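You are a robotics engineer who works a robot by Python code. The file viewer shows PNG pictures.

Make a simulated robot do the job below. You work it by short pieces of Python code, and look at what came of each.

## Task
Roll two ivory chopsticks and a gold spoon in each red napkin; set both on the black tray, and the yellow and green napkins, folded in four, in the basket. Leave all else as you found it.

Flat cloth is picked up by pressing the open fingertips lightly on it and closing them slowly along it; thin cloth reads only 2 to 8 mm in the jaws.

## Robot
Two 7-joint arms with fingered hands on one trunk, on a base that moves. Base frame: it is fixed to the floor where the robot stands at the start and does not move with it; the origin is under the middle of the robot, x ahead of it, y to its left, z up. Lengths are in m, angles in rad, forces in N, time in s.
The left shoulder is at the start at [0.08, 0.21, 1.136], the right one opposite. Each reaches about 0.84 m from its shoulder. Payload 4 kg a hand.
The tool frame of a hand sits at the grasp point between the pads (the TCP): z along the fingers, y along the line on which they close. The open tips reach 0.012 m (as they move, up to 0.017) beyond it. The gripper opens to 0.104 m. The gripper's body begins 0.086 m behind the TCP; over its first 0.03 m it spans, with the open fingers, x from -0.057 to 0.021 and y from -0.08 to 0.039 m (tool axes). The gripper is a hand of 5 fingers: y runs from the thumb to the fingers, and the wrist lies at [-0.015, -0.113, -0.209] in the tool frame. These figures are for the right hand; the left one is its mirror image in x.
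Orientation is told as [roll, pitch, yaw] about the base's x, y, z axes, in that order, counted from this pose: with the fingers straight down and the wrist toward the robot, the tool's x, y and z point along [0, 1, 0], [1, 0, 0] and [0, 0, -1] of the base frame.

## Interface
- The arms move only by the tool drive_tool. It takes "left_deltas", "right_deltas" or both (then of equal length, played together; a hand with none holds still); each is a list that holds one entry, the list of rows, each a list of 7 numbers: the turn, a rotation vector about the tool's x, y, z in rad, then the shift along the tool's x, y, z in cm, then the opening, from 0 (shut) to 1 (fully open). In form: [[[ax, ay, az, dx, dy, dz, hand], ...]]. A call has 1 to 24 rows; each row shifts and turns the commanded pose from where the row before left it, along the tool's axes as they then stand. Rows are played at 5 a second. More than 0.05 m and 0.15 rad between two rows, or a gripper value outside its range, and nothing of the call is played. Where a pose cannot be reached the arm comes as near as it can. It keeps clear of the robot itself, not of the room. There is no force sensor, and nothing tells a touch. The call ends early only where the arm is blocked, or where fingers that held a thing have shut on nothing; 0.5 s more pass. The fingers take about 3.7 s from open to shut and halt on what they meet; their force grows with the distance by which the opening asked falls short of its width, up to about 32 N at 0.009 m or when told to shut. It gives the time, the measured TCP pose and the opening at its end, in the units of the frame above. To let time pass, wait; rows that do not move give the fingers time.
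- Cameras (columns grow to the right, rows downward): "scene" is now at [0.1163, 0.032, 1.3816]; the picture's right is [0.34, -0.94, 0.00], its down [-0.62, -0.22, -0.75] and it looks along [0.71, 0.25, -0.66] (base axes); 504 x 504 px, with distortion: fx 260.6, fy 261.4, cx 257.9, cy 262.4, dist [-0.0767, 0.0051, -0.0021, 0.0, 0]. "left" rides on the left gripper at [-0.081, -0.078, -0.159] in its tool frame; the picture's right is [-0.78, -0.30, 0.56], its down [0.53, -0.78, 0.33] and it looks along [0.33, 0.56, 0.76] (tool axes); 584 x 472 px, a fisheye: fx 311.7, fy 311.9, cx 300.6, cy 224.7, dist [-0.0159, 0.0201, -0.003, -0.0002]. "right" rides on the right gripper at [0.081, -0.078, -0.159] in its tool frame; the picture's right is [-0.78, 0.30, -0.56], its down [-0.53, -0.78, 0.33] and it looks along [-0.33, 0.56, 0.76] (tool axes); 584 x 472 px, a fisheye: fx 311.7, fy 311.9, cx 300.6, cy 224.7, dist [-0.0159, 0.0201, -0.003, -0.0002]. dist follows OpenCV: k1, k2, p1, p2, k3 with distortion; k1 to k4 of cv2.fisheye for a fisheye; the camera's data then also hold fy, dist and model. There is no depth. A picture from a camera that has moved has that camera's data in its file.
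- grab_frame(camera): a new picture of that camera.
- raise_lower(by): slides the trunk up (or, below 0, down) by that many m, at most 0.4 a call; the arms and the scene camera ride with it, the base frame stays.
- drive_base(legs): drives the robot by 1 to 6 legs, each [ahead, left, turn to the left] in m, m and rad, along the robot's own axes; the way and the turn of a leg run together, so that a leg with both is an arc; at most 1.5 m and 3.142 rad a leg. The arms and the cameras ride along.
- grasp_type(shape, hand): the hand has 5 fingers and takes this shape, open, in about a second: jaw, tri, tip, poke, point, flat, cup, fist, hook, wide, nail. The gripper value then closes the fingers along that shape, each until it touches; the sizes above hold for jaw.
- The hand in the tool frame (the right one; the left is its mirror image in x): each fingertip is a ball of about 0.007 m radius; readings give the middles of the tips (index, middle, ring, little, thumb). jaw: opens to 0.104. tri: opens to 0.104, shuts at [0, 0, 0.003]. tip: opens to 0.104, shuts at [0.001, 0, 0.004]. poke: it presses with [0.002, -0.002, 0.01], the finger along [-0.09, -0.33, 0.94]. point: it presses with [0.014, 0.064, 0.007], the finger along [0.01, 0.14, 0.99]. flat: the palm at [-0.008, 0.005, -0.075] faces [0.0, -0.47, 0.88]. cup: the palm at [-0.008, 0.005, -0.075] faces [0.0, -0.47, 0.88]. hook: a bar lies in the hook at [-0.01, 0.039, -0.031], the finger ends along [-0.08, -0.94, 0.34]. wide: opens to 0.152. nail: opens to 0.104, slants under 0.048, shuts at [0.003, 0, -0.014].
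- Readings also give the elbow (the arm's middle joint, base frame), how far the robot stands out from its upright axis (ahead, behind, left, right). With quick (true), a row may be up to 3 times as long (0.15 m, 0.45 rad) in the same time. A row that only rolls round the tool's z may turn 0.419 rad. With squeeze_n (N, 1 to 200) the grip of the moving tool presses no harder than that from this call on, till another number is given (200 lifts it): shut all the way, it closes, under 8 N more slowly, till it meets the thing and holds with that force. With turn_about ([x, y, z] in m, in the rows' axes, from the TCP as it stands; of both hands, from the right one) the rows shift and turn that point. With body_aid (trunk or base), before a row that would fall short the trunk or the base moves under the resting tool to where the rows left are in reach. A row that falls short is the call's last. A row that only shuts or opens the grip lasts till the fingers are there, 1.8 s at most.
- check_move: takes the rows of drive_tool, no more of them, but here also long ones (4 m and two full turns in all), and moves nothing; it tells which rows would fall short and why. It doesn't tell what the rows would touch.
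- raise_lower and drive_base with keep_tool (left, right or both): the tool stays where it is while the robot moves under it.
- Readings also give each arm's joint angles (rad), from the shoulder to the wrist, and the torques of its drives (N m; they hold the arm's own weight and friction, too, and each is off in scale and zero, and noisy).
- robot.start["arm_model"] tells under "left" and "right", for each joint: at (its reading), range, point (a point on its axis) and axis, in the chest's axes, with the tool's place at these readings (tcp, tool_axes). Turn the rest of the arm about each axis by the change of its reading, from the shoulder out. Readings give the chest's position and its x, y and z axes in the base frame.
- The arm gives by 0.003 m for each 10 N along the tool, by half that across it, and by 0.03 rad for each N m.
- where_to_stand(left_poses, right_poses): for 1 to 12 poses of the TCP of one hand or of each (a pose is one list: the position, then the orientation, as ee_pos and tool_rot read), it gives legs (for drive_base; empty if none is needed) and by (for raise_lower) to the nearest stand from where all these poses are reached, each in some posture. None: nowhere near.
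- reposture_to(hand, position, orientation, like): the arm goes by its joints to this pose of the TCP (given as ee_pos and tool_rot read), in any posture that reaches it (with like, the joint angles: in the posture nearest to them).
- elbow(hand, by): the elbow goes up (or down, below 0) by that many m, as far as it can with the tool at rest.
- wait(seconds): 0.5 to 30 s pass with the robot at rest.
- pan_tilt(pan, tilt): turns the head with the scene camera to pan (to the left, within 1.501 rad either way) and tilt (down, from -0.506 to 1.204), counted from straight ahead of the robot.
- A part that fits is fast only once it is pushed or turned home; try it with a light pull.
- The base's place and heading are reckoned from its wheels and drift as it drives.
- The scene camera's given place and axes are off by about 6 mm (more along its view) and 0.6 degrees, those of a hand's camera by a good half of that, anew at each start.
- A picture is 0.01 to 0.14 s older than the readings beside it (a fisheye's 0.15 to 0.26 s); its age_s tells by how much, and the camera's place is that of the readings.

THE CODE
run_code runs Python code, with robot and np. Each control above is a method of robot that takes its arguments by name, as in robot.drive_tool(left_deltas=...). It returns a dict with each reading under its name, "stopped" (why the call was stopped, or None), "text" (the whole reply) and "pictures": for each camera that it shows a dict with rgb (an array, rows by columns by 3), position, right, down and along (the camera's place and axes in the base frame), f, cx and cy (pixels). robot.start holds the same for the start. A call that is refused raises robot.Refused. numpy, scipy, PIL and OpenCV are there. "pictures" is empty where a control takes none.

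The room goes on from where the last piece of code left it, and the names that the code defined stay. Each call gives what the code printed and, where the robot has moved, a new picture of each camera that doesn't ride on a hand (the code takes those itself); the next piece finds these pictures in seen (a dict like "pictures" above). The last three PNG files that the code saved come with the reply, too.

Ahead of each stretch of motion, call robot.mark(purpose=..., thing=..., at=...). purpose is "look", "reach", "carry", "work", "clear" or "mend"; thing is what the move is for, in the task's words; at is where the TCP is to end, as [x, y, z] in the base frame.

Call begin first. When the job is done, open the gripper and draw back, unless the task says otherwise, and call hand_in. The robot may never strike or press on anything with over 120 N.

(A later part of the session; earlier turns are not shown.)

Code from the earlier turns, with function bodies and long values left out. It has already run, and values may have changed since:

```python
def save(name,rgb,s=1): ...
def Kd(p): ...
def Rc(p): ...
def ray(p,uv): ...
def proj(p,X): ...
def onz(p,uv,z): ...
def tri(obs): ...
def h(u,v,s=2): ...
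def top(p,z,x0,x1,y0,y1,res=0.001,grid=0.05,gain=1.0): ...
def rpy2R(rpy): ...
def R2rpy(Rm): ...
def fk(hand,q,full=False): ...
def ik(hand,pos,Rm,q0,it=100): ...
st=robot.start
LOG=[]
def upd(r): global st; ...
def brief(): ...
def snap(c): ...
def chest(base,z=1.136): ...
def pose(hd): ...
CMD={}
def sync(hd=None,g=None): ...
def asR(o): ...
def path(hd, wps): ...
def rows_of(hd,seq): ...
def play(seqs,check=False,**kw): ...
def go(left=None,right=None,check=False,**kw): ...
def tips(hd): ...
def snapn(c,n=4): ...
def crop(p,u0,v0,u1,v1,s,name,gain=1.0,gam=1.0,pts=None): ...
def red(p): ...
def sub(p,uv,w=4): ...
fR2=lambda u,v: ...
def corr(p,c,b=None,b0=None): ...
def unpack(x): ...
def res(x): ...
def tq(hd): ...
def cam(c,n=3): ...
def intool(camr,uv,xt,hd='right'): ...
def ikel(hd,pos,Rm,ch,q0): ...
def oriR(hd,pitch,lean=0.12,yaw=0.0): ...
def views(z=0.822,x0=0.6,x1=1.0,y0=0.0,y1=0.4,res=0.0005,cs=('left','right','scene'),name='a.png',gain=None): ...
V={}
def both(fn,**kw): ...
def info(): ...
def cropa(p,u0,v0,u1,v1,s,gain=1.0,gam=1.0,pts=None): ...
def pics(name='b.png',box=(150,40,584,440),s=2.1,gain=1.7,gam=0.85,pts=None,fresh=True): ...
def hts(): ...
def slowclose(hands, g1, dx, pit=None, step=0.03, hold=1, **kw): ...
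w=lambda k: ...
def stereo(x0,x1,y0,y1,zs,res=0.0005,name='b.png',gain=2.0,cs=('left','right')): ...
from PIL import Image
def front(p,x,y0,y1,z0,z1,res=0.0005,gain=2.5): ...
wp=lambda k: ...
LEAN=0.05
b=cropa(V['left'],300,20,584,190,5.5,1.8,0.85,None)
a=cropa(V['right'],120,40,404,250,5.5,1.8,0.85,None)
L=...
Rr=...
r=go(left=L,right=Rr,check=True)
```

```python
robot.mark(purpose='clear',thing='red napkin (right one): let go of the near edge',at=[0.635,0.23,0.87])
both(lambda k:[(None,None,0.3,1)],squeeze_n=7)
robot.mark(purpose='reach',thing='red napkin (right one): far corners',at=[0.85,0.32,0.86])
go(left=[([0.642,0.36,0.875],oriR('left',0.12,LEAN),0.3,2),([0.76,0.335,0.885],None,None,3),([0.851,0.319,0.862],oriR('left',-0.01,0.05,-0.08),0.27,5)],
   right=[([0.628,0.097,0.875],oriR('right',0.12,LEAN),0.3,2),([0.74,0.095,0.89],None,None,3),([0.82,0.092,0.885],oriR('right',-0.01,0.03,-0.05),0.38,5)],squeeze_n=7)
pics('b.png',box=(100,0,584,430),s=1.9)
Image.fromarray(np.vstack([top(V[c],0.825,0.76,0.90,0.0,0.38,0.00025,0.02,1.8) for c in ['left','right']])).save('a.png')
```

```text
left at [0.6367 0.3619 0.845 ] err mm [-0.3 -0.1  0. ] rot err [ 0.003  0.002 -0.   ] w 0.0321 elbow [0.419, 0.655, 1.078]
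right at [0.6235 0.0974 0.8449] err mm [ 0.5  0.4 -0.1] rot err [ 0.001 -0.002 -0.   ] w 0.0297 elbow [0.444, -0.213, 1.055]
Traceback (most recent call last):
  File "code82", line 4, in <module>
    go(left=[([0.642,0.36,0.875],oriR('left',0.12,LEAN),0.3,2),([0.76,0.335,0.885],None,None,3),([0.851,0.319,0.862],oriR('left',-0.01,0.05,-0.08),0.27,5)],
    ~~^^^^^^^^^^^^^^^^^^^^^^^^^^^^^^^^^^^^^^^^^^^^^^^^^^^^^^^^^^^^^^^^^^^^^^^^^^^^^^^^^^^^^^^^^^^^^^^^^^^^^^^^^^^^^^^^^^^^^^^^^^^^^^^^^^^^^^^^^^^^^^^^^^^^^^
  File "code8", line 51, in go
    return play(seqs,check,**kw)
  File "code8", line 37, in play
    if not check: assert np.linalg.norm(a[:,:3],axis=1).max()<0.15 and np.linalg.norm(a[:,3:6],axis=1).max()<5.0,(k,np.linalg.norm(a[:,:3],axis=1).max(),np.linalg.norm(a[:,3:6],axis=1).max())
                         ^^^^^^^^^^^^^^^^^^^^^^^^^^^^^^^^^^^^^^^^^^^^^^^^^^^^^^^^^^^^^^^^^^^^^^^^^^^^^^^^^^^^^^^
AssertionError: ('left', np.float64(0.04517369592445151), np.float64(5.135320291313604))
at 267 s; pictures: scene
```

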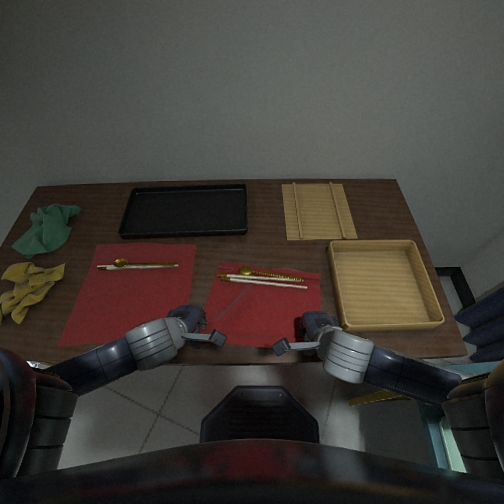

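```python
go(left=[([0.642,0.36,0.875],oriR('left',0.12,LEAN),0.3,2),([0.76,0.335,0.885],None,None,4),([0.851,0.319,0.862],oriR('left',-0.01,0.05,-0.08),0.27,5)],
   right=[([0.628,0.097,0.875],oriR('right',0.12,LEAN),0.3,2),([0.74,0.095,0.89],None,None,4),([0.82,0.092,0.885],oriR('right',-0.01,0.03,-0.05),0.38,5)],squeeze_n=7)
pics('b.png',box=(100,0,584,430),s=1.9)
Image.fromarray(np.vstack([top(V[c],0.825,0.76,0.90,0.0,0.38,0.00025,0.02,1.8) for c in ['left','right']])).save('a.png')
```

```text
left at [0.8506 0.3194 0.862 ] err mm [-0.4  0.4  0. ] rot err [-0.002  0.     0.002] w 0.0306 elbow [0.538, 0.58, 1.038]
right at [0.8201 0.0921 0.8846] err mm [ 0.1  0.1 -0.4] rot err [ 0.003 -0.001 -0.002] w 0.0384 elbow [0.512, -0.145, 1.017]
at 270 s; pictures: scene, b.png, a.png
```

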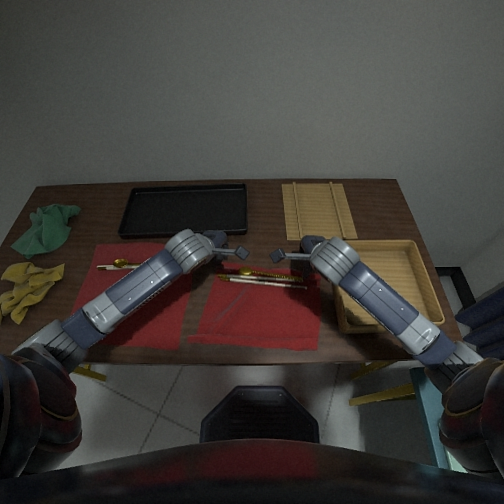

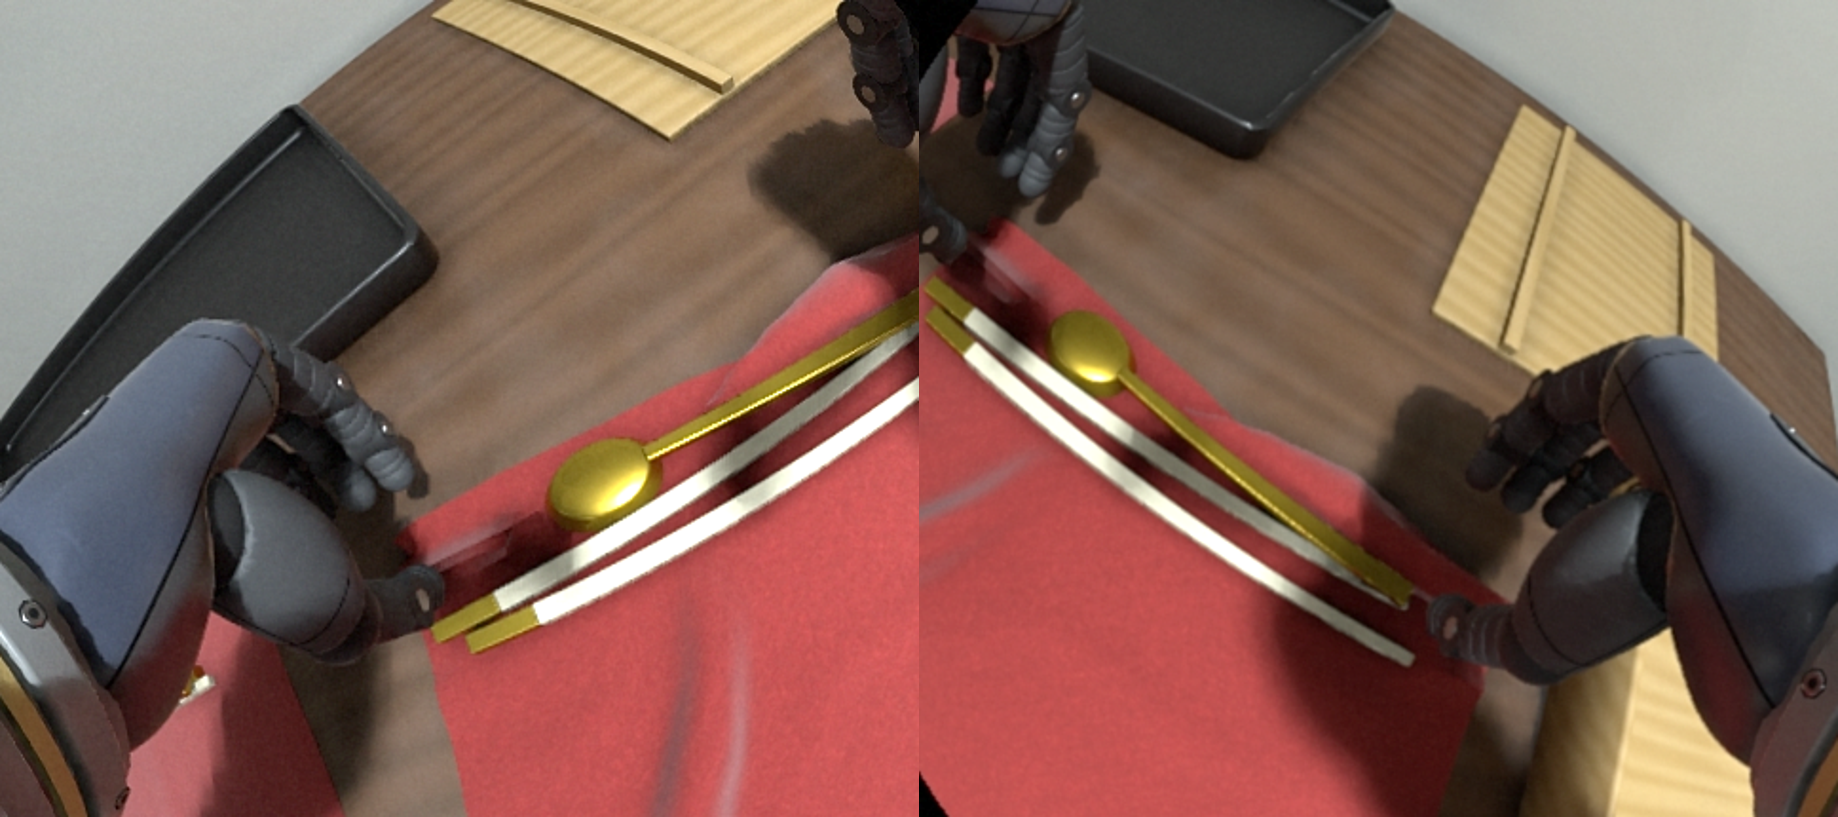

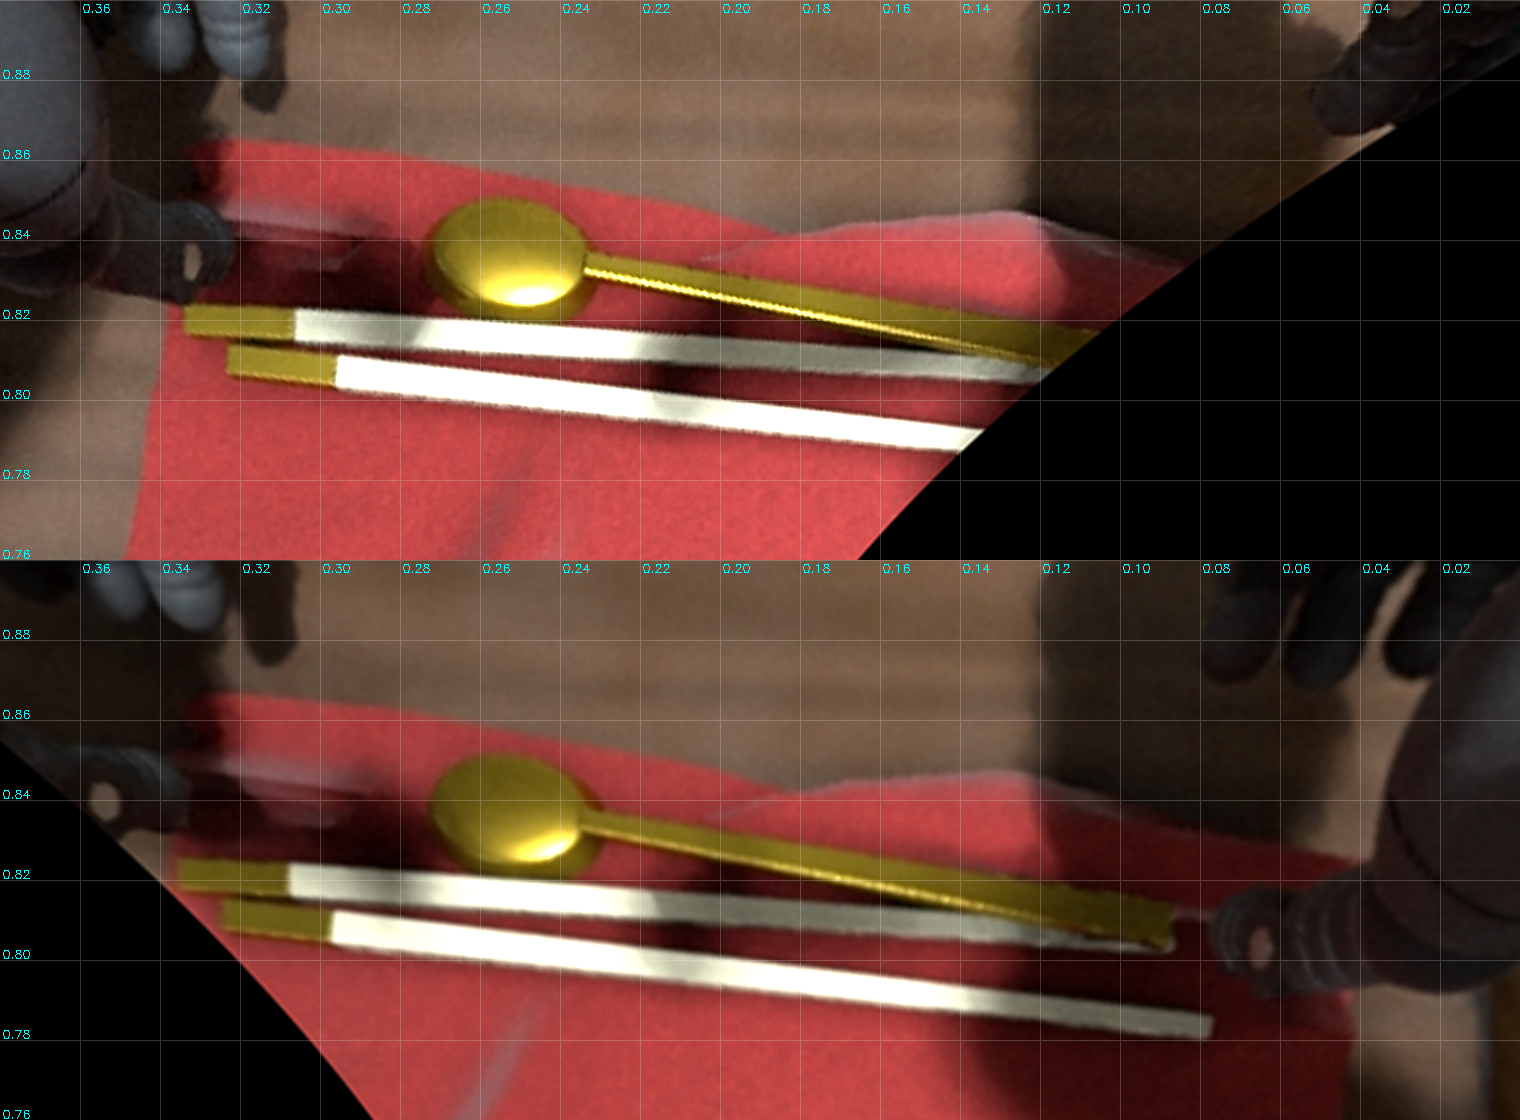

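```python
print(tips('left'))
tx=tips('left')[4,0]-pose('left')[0][0]
x=0.8345-tx
robot.mark(purpose='reach',thing='red napkin (right one): far left corner',at=[x,0.316,0.8285])
go(left=[([x,0.316,0.843],None,None,2),([x,0.316,0.8285],None,None,3)],squeeze_n=7)
hts()
slowclose(['left'],0.12,[0,0,0],step=0.04,hold=1,squeeze_n=7)
go(left=[(None,None,0.0,1)],squeeze_n=7)
hts()
pics('b.png',box=(100,0,584,430),s=1.9)
```

```text
[[0.8715 0.3119 0.8591]
 [0.8738 0.3285 0.8588]
 [0.8745 0.3445 0.861 ]
 [0.8777 0.3618 0.872 ]
 [0.8293 0.3206 0.8593]]
left at [0.855  0.3154 0.8322] err mm [-0.8 -0.6  3.7] rot err [-0.004  0.     0.002] w 0.0312 elbow [0.538, 0.573, 1.033]
left pitch -0.01 tip z [0.8293 0.8289 0.8312 0.8295] x [0.8759 0.8782 0.8789 0.8337]
right pitch -0.012 tip z [0.8822 0.8809 0.8848 0.8819] x [0.845  0.8445 0.8444 0.7908]
tilt [0.0011, -0.0001, 1.0]
left at [0.8566 0.3161 0.8305] err mm [0.8 0.1 2. ] rot err [-0.003 -0.008  0.001] w 0.0174 elbow [0.537, 0.573, 1.032]
left at [0.8568 0.3161 0.831 ] err mm [1.  0.1 2.5] rot err [-0.002 -0.008 -0.   ] w 0.0168 elbow [0.537, 0.573, 1.032]
left pitch -0.018 tip z [0.8295 0.8273 0.83   0.8309] x [0.8674 0.871  0.8691 0.8494]
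right pitch -0.012 tip z [0.8818 0.8805 0.8844 0.8815] x [0.8458 0.8453 0.8452 0.7916]
tilt [0.002, -0.0001, 1.0]
at 274 s; pictures: scene, b.png
```

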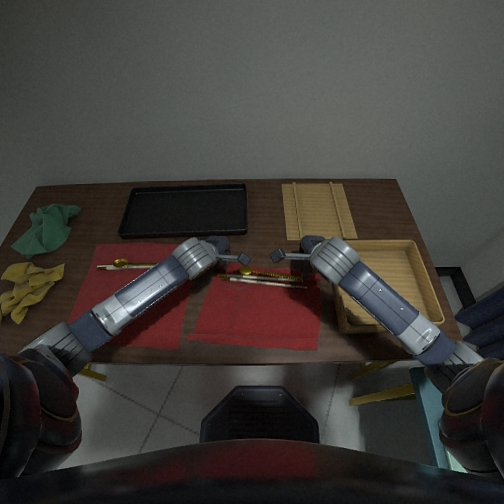

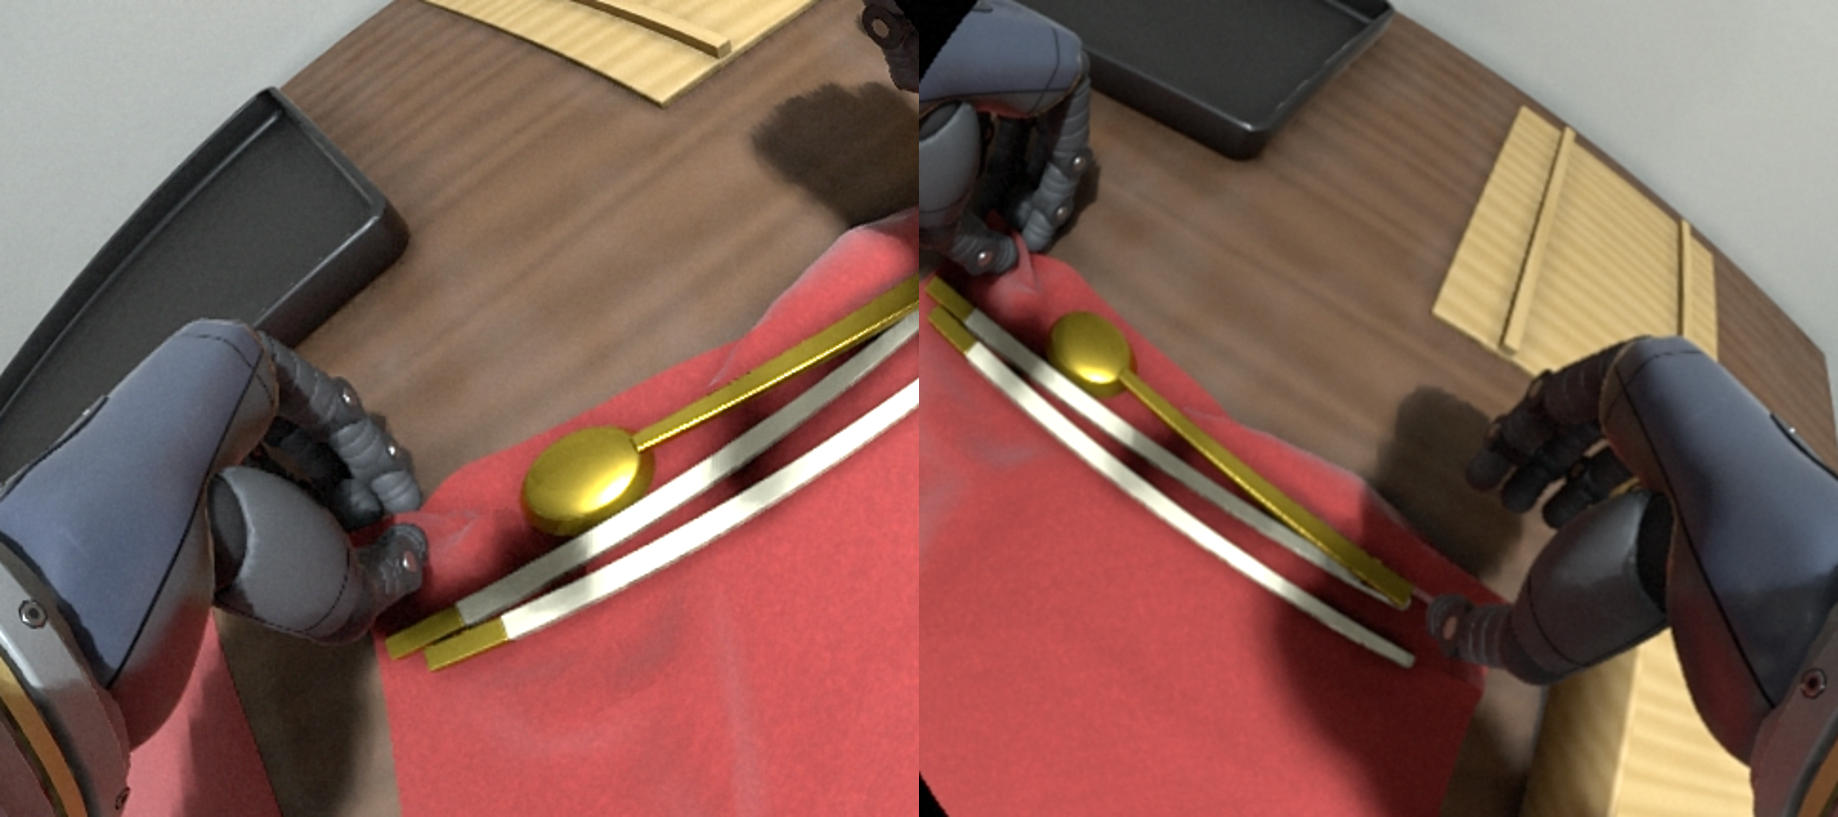

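```python
robot.mark(purpose='work',thing='red napkin (right one): smooth the far edge',at=[0.865,0.352,0.84])
go(left=[([0.856,0.317,0.838],None,None,3),([0.856,0.319,0.839],None,None,1),([0.866,0.352,0.84],None,None,5)],squeeze_n=7)
pics('b.png',box=(100,0,584,430),s=1.9)
Image.fromarray(np.vstack([top(V[c],0.825,0.76,0.90,0.0,0.40,0.00025,0.02,1.8) for c in ['left','right']])).save('a.png')
```

```text
STOPPED stopped in row 9 (left hand): the held thing left the tool; the commanded pose is now the measured one
clock: 275.9
left_ee_pos: [0.8664, 0.3528, 0.8401]
left_tool_rot: [-0.052, -0.011, -0.079]
left_width: 0.0
left_shape: jaw
left_fingertips: [[-0.0057, 0.006, 0.0037], [0.0111, 0.0048, 0.0037], [0.027, 0.0022, -0.0002], [0.0415, 0.0048, -0.0119], [0.001, -0.0055, 0.0028]]
left_joint angles: [0.916, 0.721, -1.621, 1.581, 0.328, -0.997, 0.757]
left_joint torques: [-0.24, 8.85, 4.16, 4.44, -0.33, 0.52, 0.14]
left_elbow: [0.529, 0.59, 1.041]
right_ee_pos: [0.8197, 0.0923, 0.8848]
right_tool_rot: [0.033, -0.01, -0.052]
right_width: 0.0384
right_shape: jaw
right_fingertips: [[0.006, 0.0258, 0.0035],
at 276 s; pictures: scene, b.png, a.png
```

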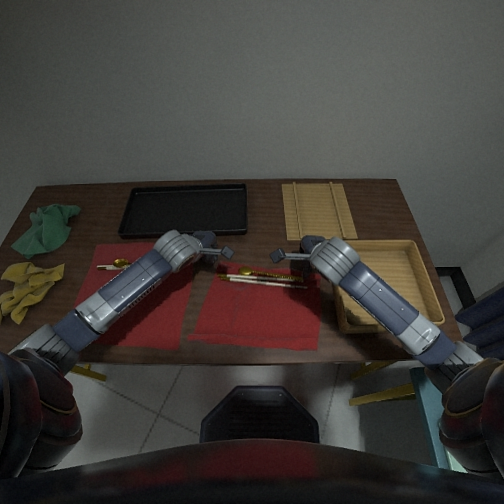

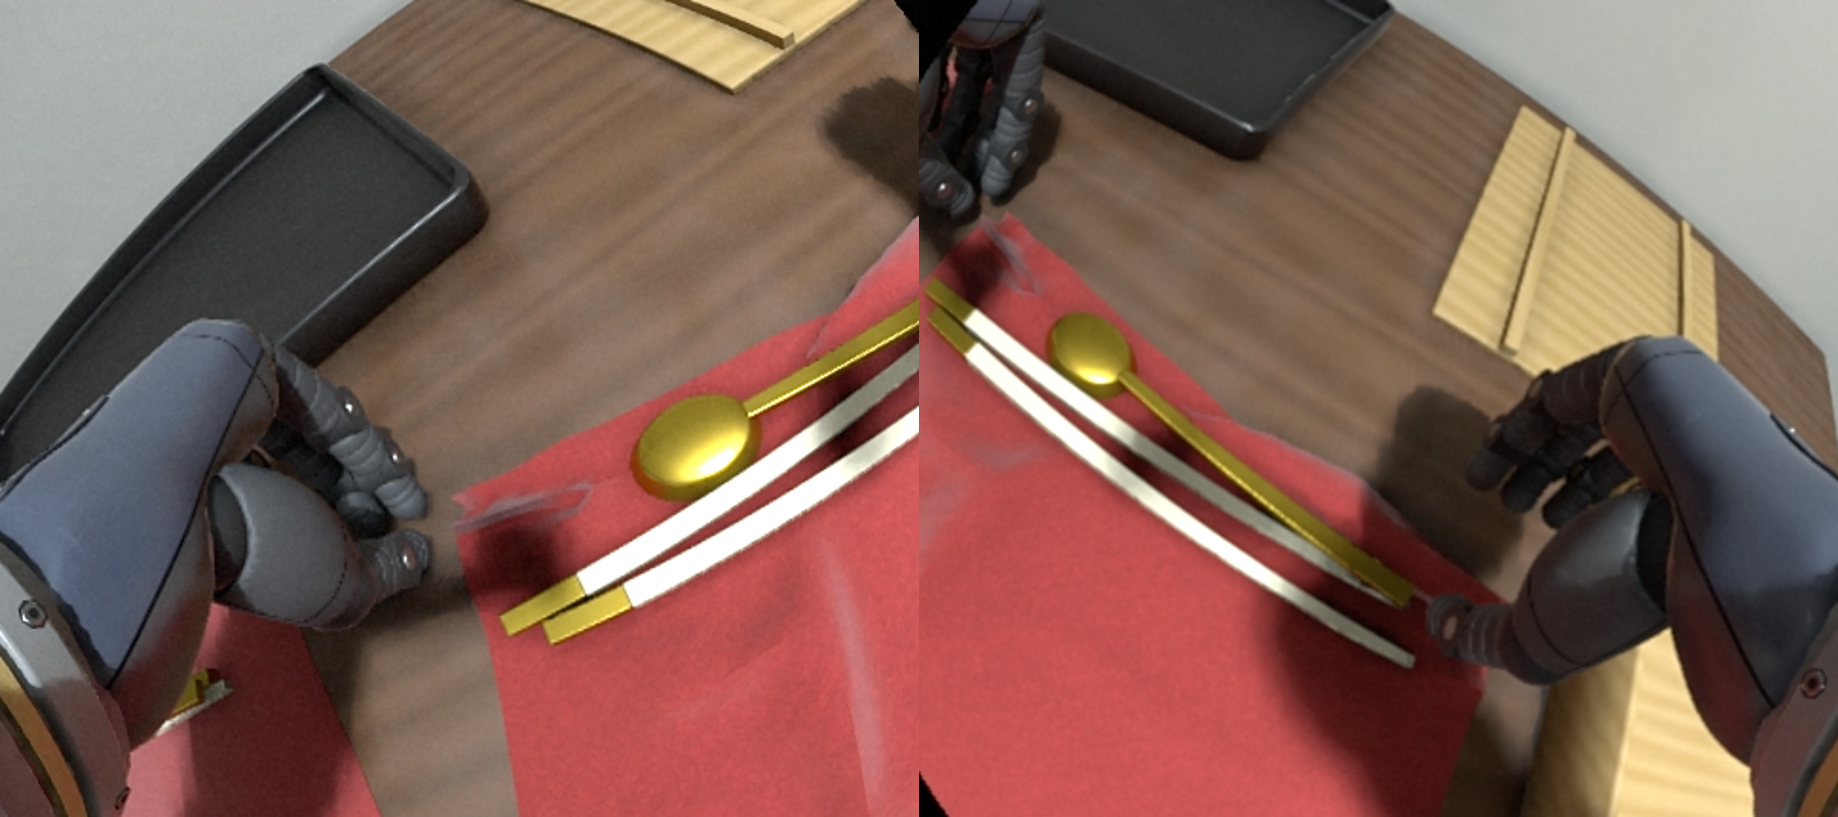

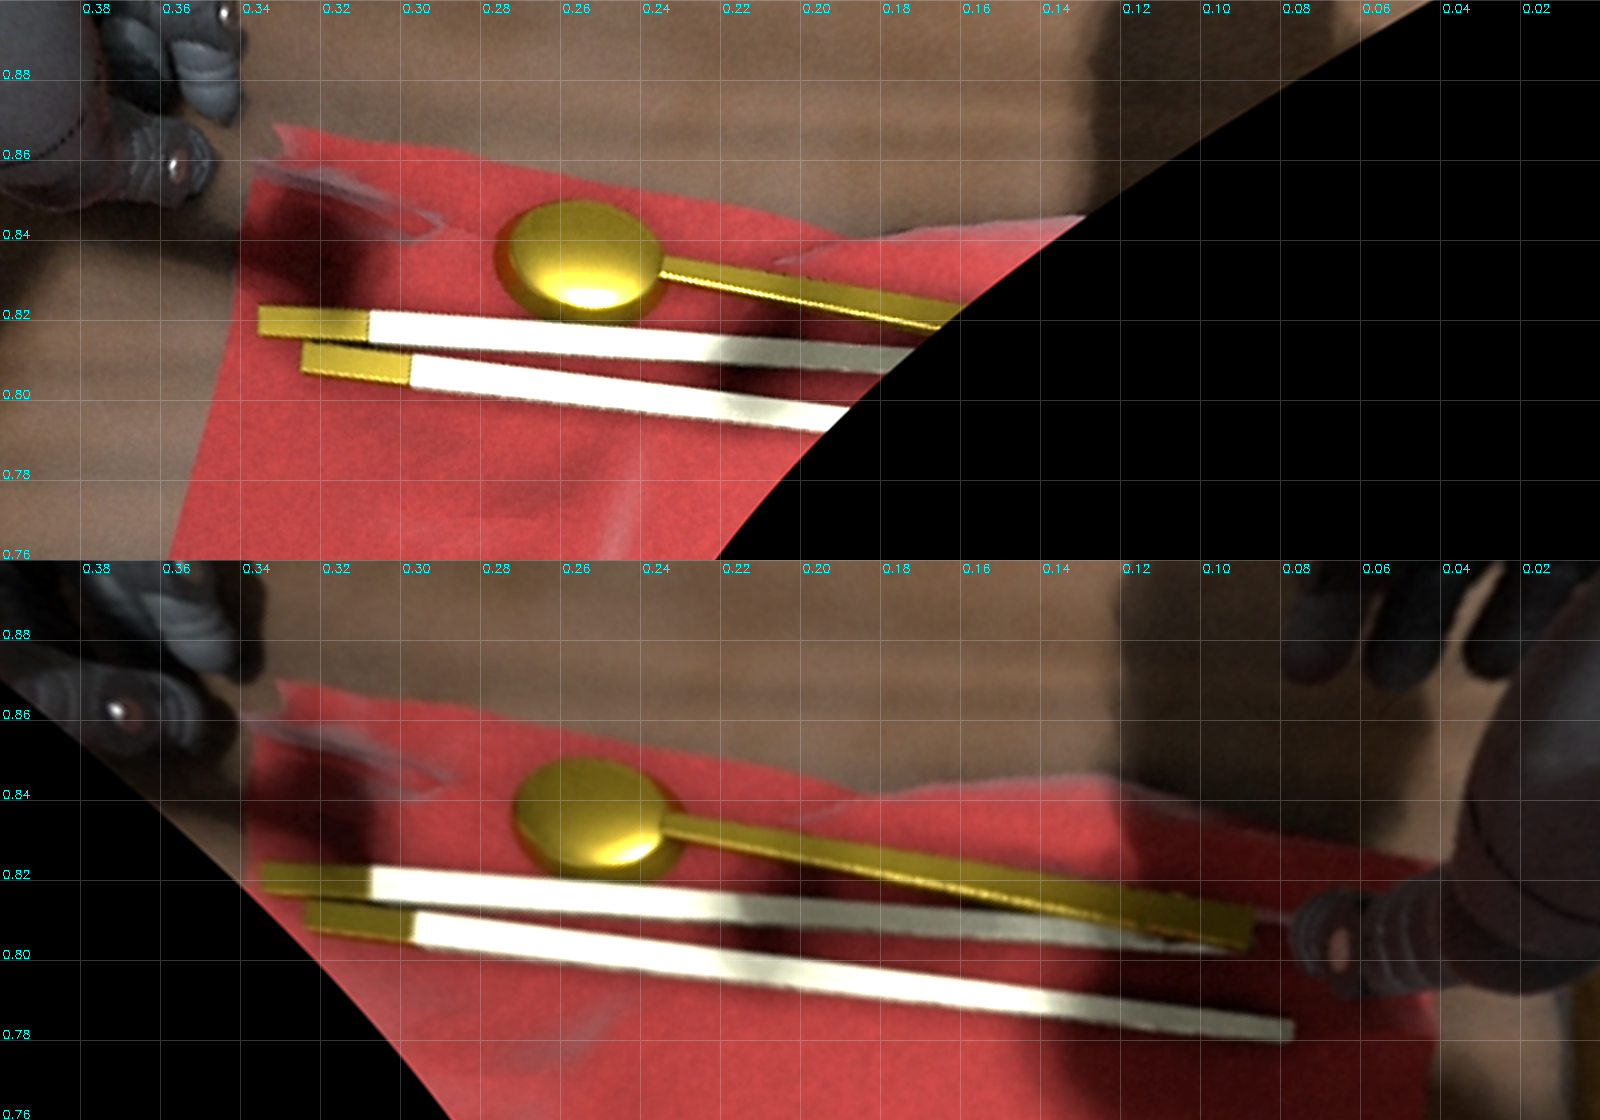

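```python
V['left']=cam('left',6);V['right']=cam('right',6)
rows=[]
for z in [0.822,0.828,0.834]:
    rows.append(np.hstack([top(V[c],z,0.785,0.87,0.17,0.35,0.0002,0.01,1.6) for c in ['left','right']]))
Image.fromarray(np.vstack(rows)).save('a.png')
print(V['left']['position'],V['right']['position'])
for n in ['pick','nailgrip','PICK','place']:
    print(n, n in globals())
print([ (l['clock'],l['left_shape'],l['right_shape'],l['left_width'],l['right_width'],l['left_ee_pos'],l['right_ee_pos']) for l in LOG[:40]])
```

```text
[0.7761 0.2858 1.0036] [0.7414 0.1736 1.0494]
pick False
nailgrip False
PICK False
place False
[(1.2, 'jaw', 'jaw', 0.1038, 0.1038, [0.414, 0.299, 0.9984], [0.5091, -0.0848, 0.9668]), (3.8, 'jaw', 'jaw', 0.1038, 0.1038, [0.6673, 0.5081, 0.9976], [0.7646, 0.1246, 0.9665]), (5.4, 'jaw', 'jaw', 0.1038, 0.1038, [0.6674, 0.5081, 1.0774], [0.7645, 0.1245, 1.0459]), (7.5, 'jaw', 'jaw', 0.1038, 0.1038, [0.812, 0.6098, 1.0778], [0.9086, 0.226, 1.0468]), (11.9, 'jaw', 'jaw', 0.1038, 0.1038, [0.8119, 0.609, 1.0782], [0.98, 0.0205, 0.9302]), (14.1, 'jaw', 'jaw', 0.1038, 0.0387, [0.8118, 0.609, 1.0782], [1.076, 0.0149, 0.8646]), (14.6, 'jaw', 'jaw', 0.1038, 0.0405, [0.8119, 0.609, 1.0781], [1.076, 0.0145, 0.8649]), (15.8, 'jaw', 'jaw', 0.1038, 0.0405, [0.811, 0.6095, 1.0782], [1.079, 0.0148, 0.8402]), (26.3, 'jaw', 'jaw', 0.1038, 0.0138, [0.8117, 0.6092, 1.0782], [1.0791, 0.015, 0.8374]), (27.7, 'jaw', 'jaw', 0.1038, 0.0135, [0.812, 0.609, 1.0782], [1.0754, 0.0141, 0.875]), (37.4, 'jaw', 'jaw', 0.1038, 0.0126, [0.7792, 0.8598, 1.0807], [0.8488, 0.5848, 0.8518]), (39.8, 'jaw', 'jaw', 0.1038, 0.0126, [0.7793, 0.8599, 1.0807], [0.8489, 0.5845, 0.8365]), (43.4, 'jaw', 'jaw', 0.1038, 0.0126, [0.779, 0.8597, 1.0809], [0.8491, 0.5851, 0.8318]), (44.7, 'jaw', 'jaw', 0.1038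, 0.0348, [0.7791, 0.8599, 1.0807], [0.8487, 0.5855, 0.8318]), (46.5, 'jaw', 'jaw', 0.1038, 0.0309, [0.7792, 0.8601, 1.0807], [0.8524, 0.5793, 0.8826]), (51.0, 'jaw', 'jaw', 0.1038, 0.0306, [0.7793, 0.8596, 1.0809], [0.993, 0.0336, 0.8531]), (52.1, 'jaw', 'jaw', 0.1038, 0.0309, [0.7786, 0.8601, 1.0807], [0.9935, 0.0342, 0.8415]), (53.1, 'jaw', 'jaw', 0.1038, 0.0312, [0.7789, 0.8597, 1.0809], [0.9934, 0.0335, 0.8413]), (55.0, 'jaw', 'jaw', 0.1038, 0.0138, [0.7791, 0.8596, 1.081], [0.993, 0.0338, 0.8372]), (56.2, 'jaw', 'jaw', 0.1038, 0.0084, [0.7793, 0.8595, 1.0809], [0.9855, 0.0399, 0.8756]), (60.9, 'jaw', 'jaw', 0.1038, 0.0054, [0.7793, 0.86, 1.0807], [0.8539, 0.5721, 0.8408]), (61.6, 'jaw', 'jaw', 0.1038, 0.0054, [0.7792, 0.8599, 1.0807], [0.8527, 0.5722, 0.8364]), (63.0, 'jaw', 'jaw', 0.1038, 0.0207, [0.7792, 0.8599, 1.0807], [0.8525, 0.572, 0.8361]), (64.0, 'jaw', 'jaw', 0.1038, 0.0345, [0.7792, 0.86, 1.0807], [0.8558, 0.5641, 0.8875]), (68.0, 'jaw', 'jaw', 0.1038, 0.1029, [0.7792, 0.8595, 1.0809], [1.0792, 0.0185, 0.8678]), (70.2, 'jaw', 'jaw', 0.1038, 0.1026, [0.7792, 0.8596, 1.0809], [1.0722, 0.0202, 0.8374]), (89.5, 'jaw', 'jaw', 0.1038, 0.0123, [0.779, 0.8597, 1.0809], [1.0399, 0.0206, 0.838]), (94.5, 'jaw', 'jaw', 0.1038, 0.0129, [0.7792, 0.8598, 1.0807], [0.8521, 0.2216, 0.8336]), (98.4, 'jaw', 'jaw', 0.1038, 0.0117, [0.7791, 0.86, 1.0807], [0.8528, 0.2195, 0.832]), (99.8, 'jaw', 'jaw', 0.1038, 0.027, [0.7793, 0.8599, 1.0806], [0.8528, 0.219, 0.8319]), (103.7, 'jaw', 'jaw', 0.1038, 0.0279, [0.7792, 0.8597, 1.0809], [1.1791, 0.0372, 0.857]), (104.9, 'jaw', 'jaw', 0.1038, 0.0204, [0.7787, 0.86, 1.0807], [1.1807, 0.0379, 0.8418]), (106.4, 'jaw', 'jaw', 0.1038, 0.0042, [0.7788, 0.86, 1.0808], [1.1805, 0.0383, 0.8399]), (107.8, 'jaw', 'jaw', 0.1038, 0.0033, [0.7793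, 0.8597, 1.0809], [1.1647, 0.0393, 0.8745]), (111.7, 'jaw', 'jaw', 0.1038, 0.0039, [0.7793, 0.8598, 1.0807], [0.8535, 0.1949, 0.8403]), (112.5, 'jaw', 'jaw', 0.1038, 0.0039, [0.7793, 0.8598, 1.0807], [0.8518, 0.1947, 0.8378]), (113.8, 'jaw', 'jaw', 0.1038, 0.0237, [0.7792, 0.8599, 1.0807], [0.8517, 0.1951, 0.8381]), (115.7, 'jaw', 'jaw', 0.1038, 0.036, [0.7791, 0.8598, 1.0807], [0.9001, 0.11, 0.9018]), (118.7, 'jaw', 'jaw', 0.1038, 0.036, [0.7244, 0.7609, 1.0802], [0.9002, 0.1107, 0.9012]), (120.2, 'jaw', 'jaw', 0.1038, 0.036, [0.7246, 0.7611, 1.1298], [0.8998, 0.1102, 0.9003])]
at 276 s; pictures: a.png
```

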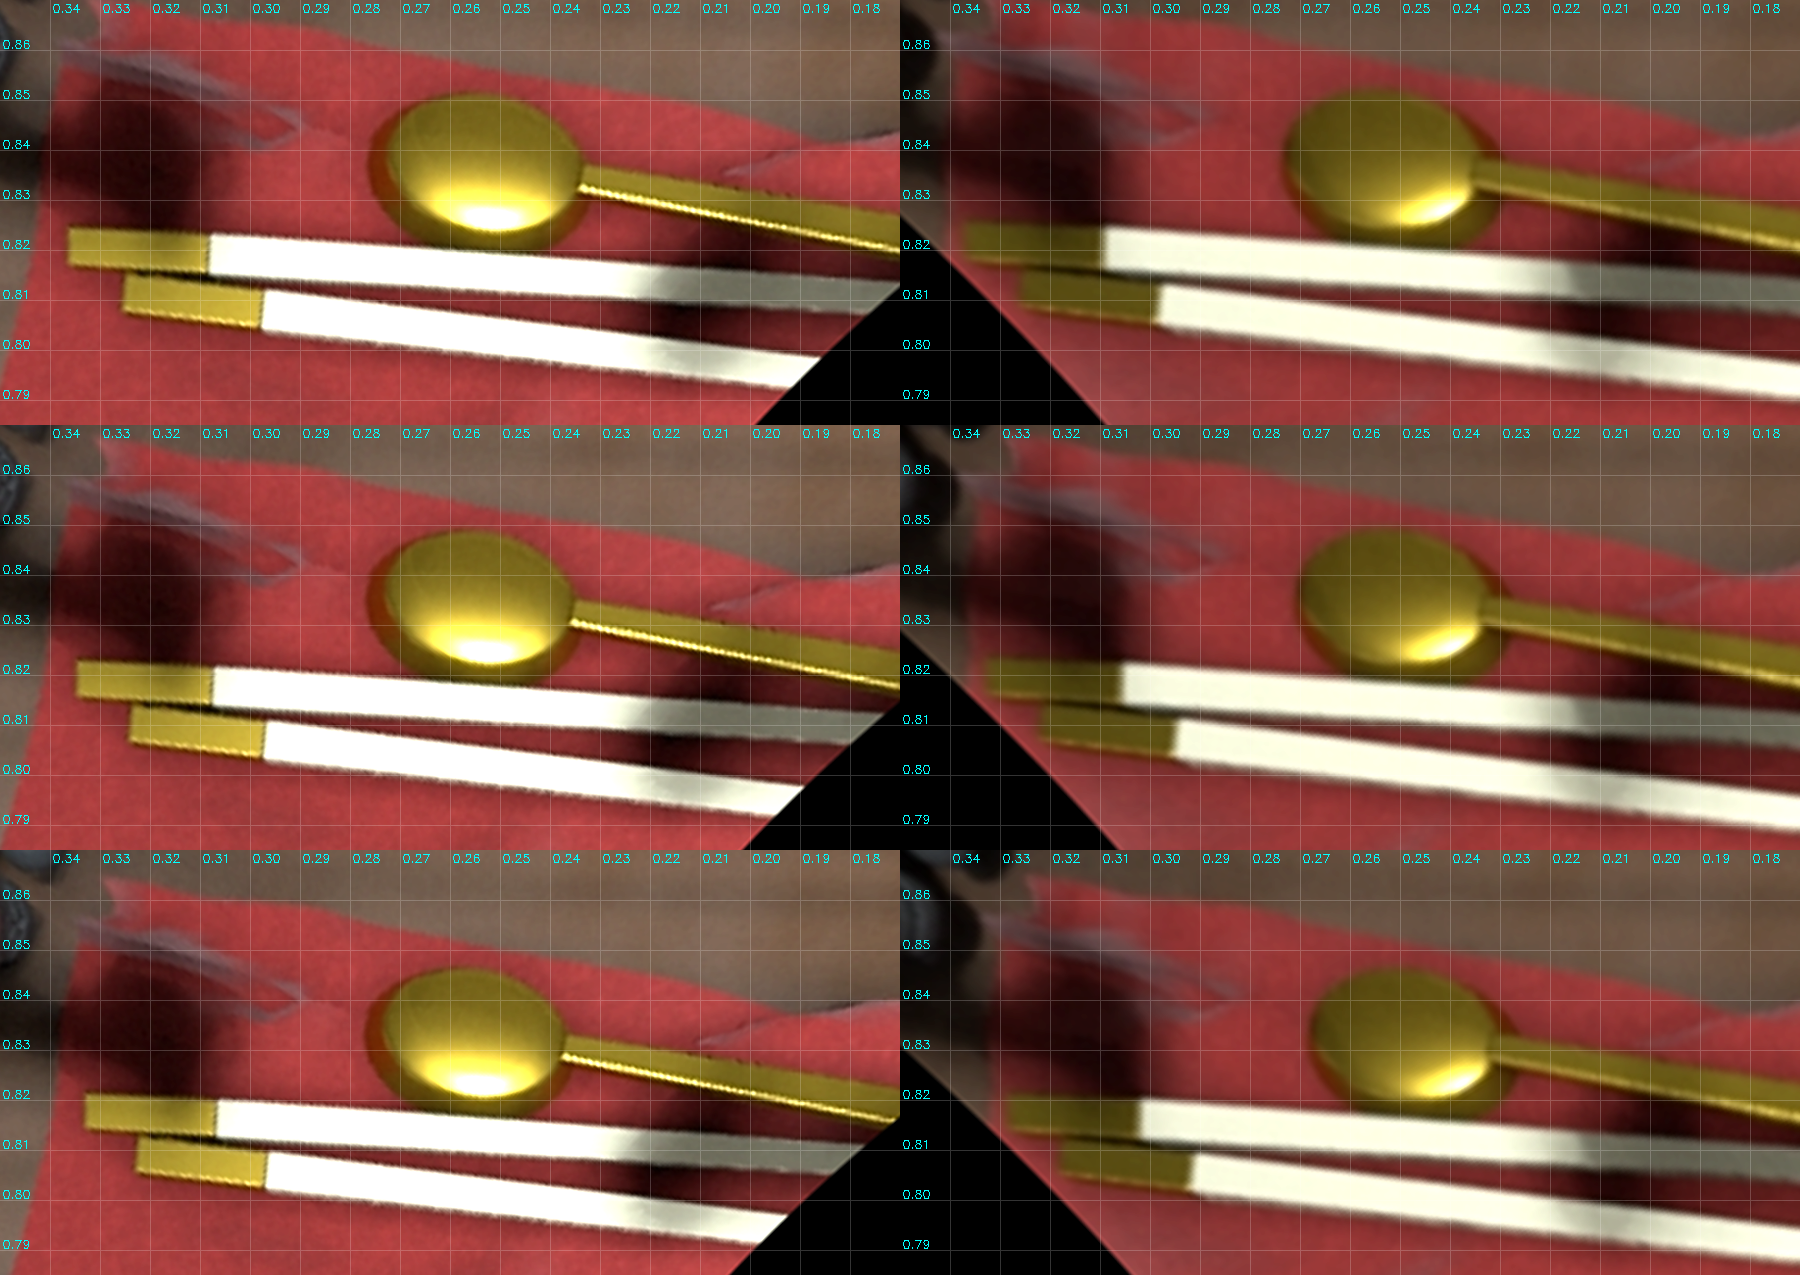

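```python
robot.mark(purpose='mend',thing='chopsticks: move them further in on the napkin',at=[0.814,0.297,0.875])
CMD['left'][2]=0.0
go(left=[([0.86,0.345,0.865],None,0.1,2),([0.814,0.297,0.885],oriR('left',0.0,0.0,-0.08),0.3,5)],
   right=[([0.80,0.0,0.95],oriR('right',0.0,0.15,0.0),0.38,7)],squeeze_n=7)
r=upd(robot.grasp_type(shape='nail',hand='left')); sync('left',1.0)
print(st['left_width'],st['left_fingertips'])
go(left=[(None,None,0.27,1)],squeeze_n=200)
print(st['left_width'],st['left_fingertips'])
pics('b.png',box=(100,0,584,430),s=1.9)
```

```text
left at [0.8139 0.2965 0.8848] err mm [-0.1 -0.5 -0.2] rot err [-0.    -0.002  0.003] w 0.0324 elbow [0.544, 0.571, 1.034]
right at [ 0.8    -0.0002  0.9499] err mm [ 0.  -0.2 -0.1] rot err [-0.002  0.    -0.002] w 0.0384 elbow [0.453, -0.201, 1.043]
0.0972 [[-0.0001, 0.0571, 0.003], [0.0093, -0.0031, -0.045], [0.0246, -0.0065, -0.0528], [0.036, -0.0096, -0.0567], [-0.0004, -0.0579, 0.0022]]
left at [0.8141 0.2964 0.8852] err mm [ 0.  -0.3  0.4] rot err [0. 0. 0.] w 0.0285 elbow [0.544, 0.571, 1.034]
0.0285 [[-0.0022, 0.0202, -0.0145], [0.009, -0.0036, -0.0471], [0.0259, -0.007, -0.0551], [0.0357, -0.008, -0.0612], [-0.0025, -0.0216, -0.0154]]
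at 281 s; pictures: scene, b.png
```

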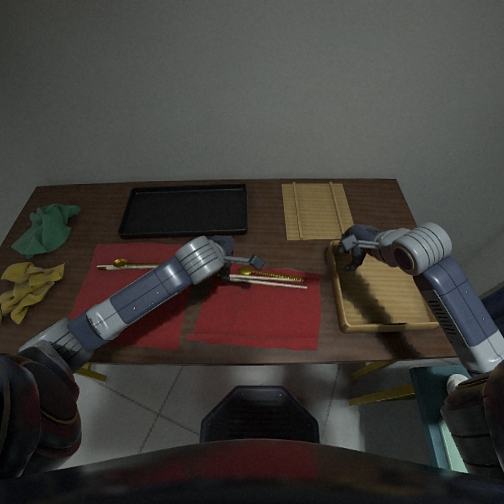

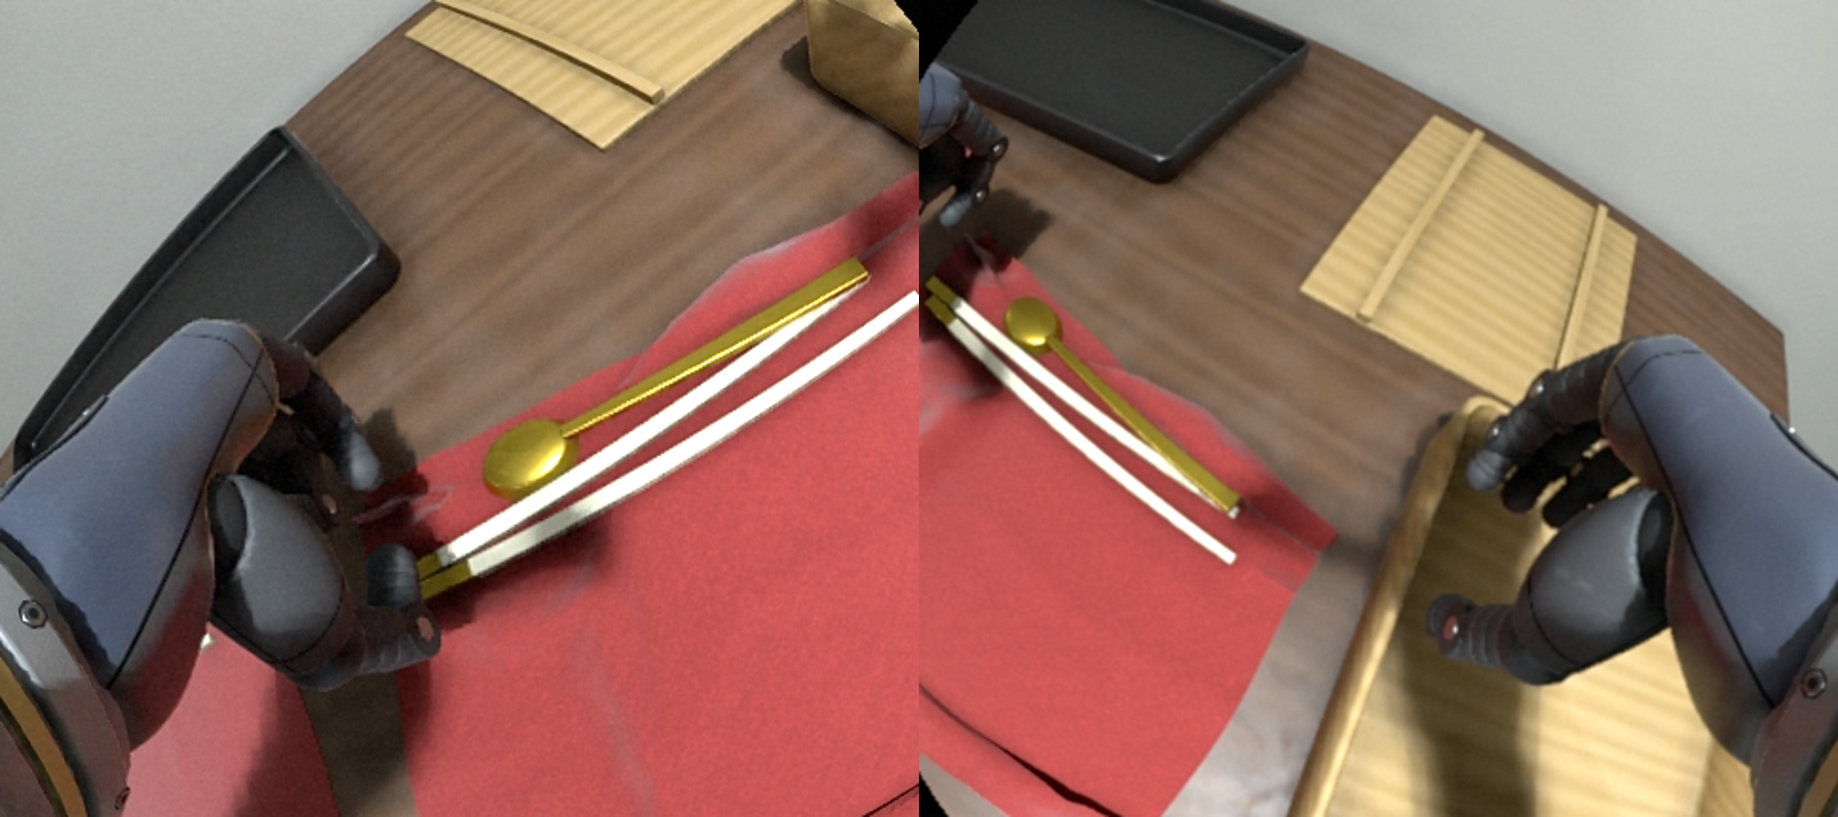

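```python
robot.mark(purpose='mend',thing='chopsticks: grip the thick ends',at=[0.8125,0.296,0.815])
go(left=[([0.8125,0.296,0.83],None,None,4),([0.8125,0.296,0.815],None,None,4)],squeeze_n=7)
hts(); info()
V['left']=cam('left');V['right']=cam('right')
Image.fromarray(np.hstack([cropa(V['left'],240,180,420,360,5,2.4,0.75,None),cropa(V['right'],0,100,120,220,7.5,2.4,0.75,None)])).save('b.png')
```

```text
left at [0.8123 0.2958 0.816 ] err mm [-0.2 -0.2  1. ] rot err [0. 0. 0.] w 0.0288 elbow [0.521, 0.563, 1.02]
left pitch -0.002 tip z [0.8299 0.8631 0.8711 0.8314] x [0.8342 0.8093 0.8072 0.7905]
right pitch 0.0 tip z [0.9471 0.9439 0.9459 0.9468] x [0.8258 0.8261 0.8268 0.7718]
tilt [0.002, -0.0004, 1.0]
left tq [ 0.41  6.33  3.3   4.13 -0.49  0.42  0.13] tips [[22.2, -13.9], [-3.6, -47.1], [-7.0, -55.1], [-21.6, -15.4]]
right tq [ 0.06  5.68  1.93  3.88 -0.36  0.92  0.23] tips [[25.8, 3.5], [26.1, 4.2], [26.9, -0.2], [-28.2, 3.0]]
tilt [0.002, -0.0004, 1.0] t 282.5
at 283 s; pictures: scene, b.png
```

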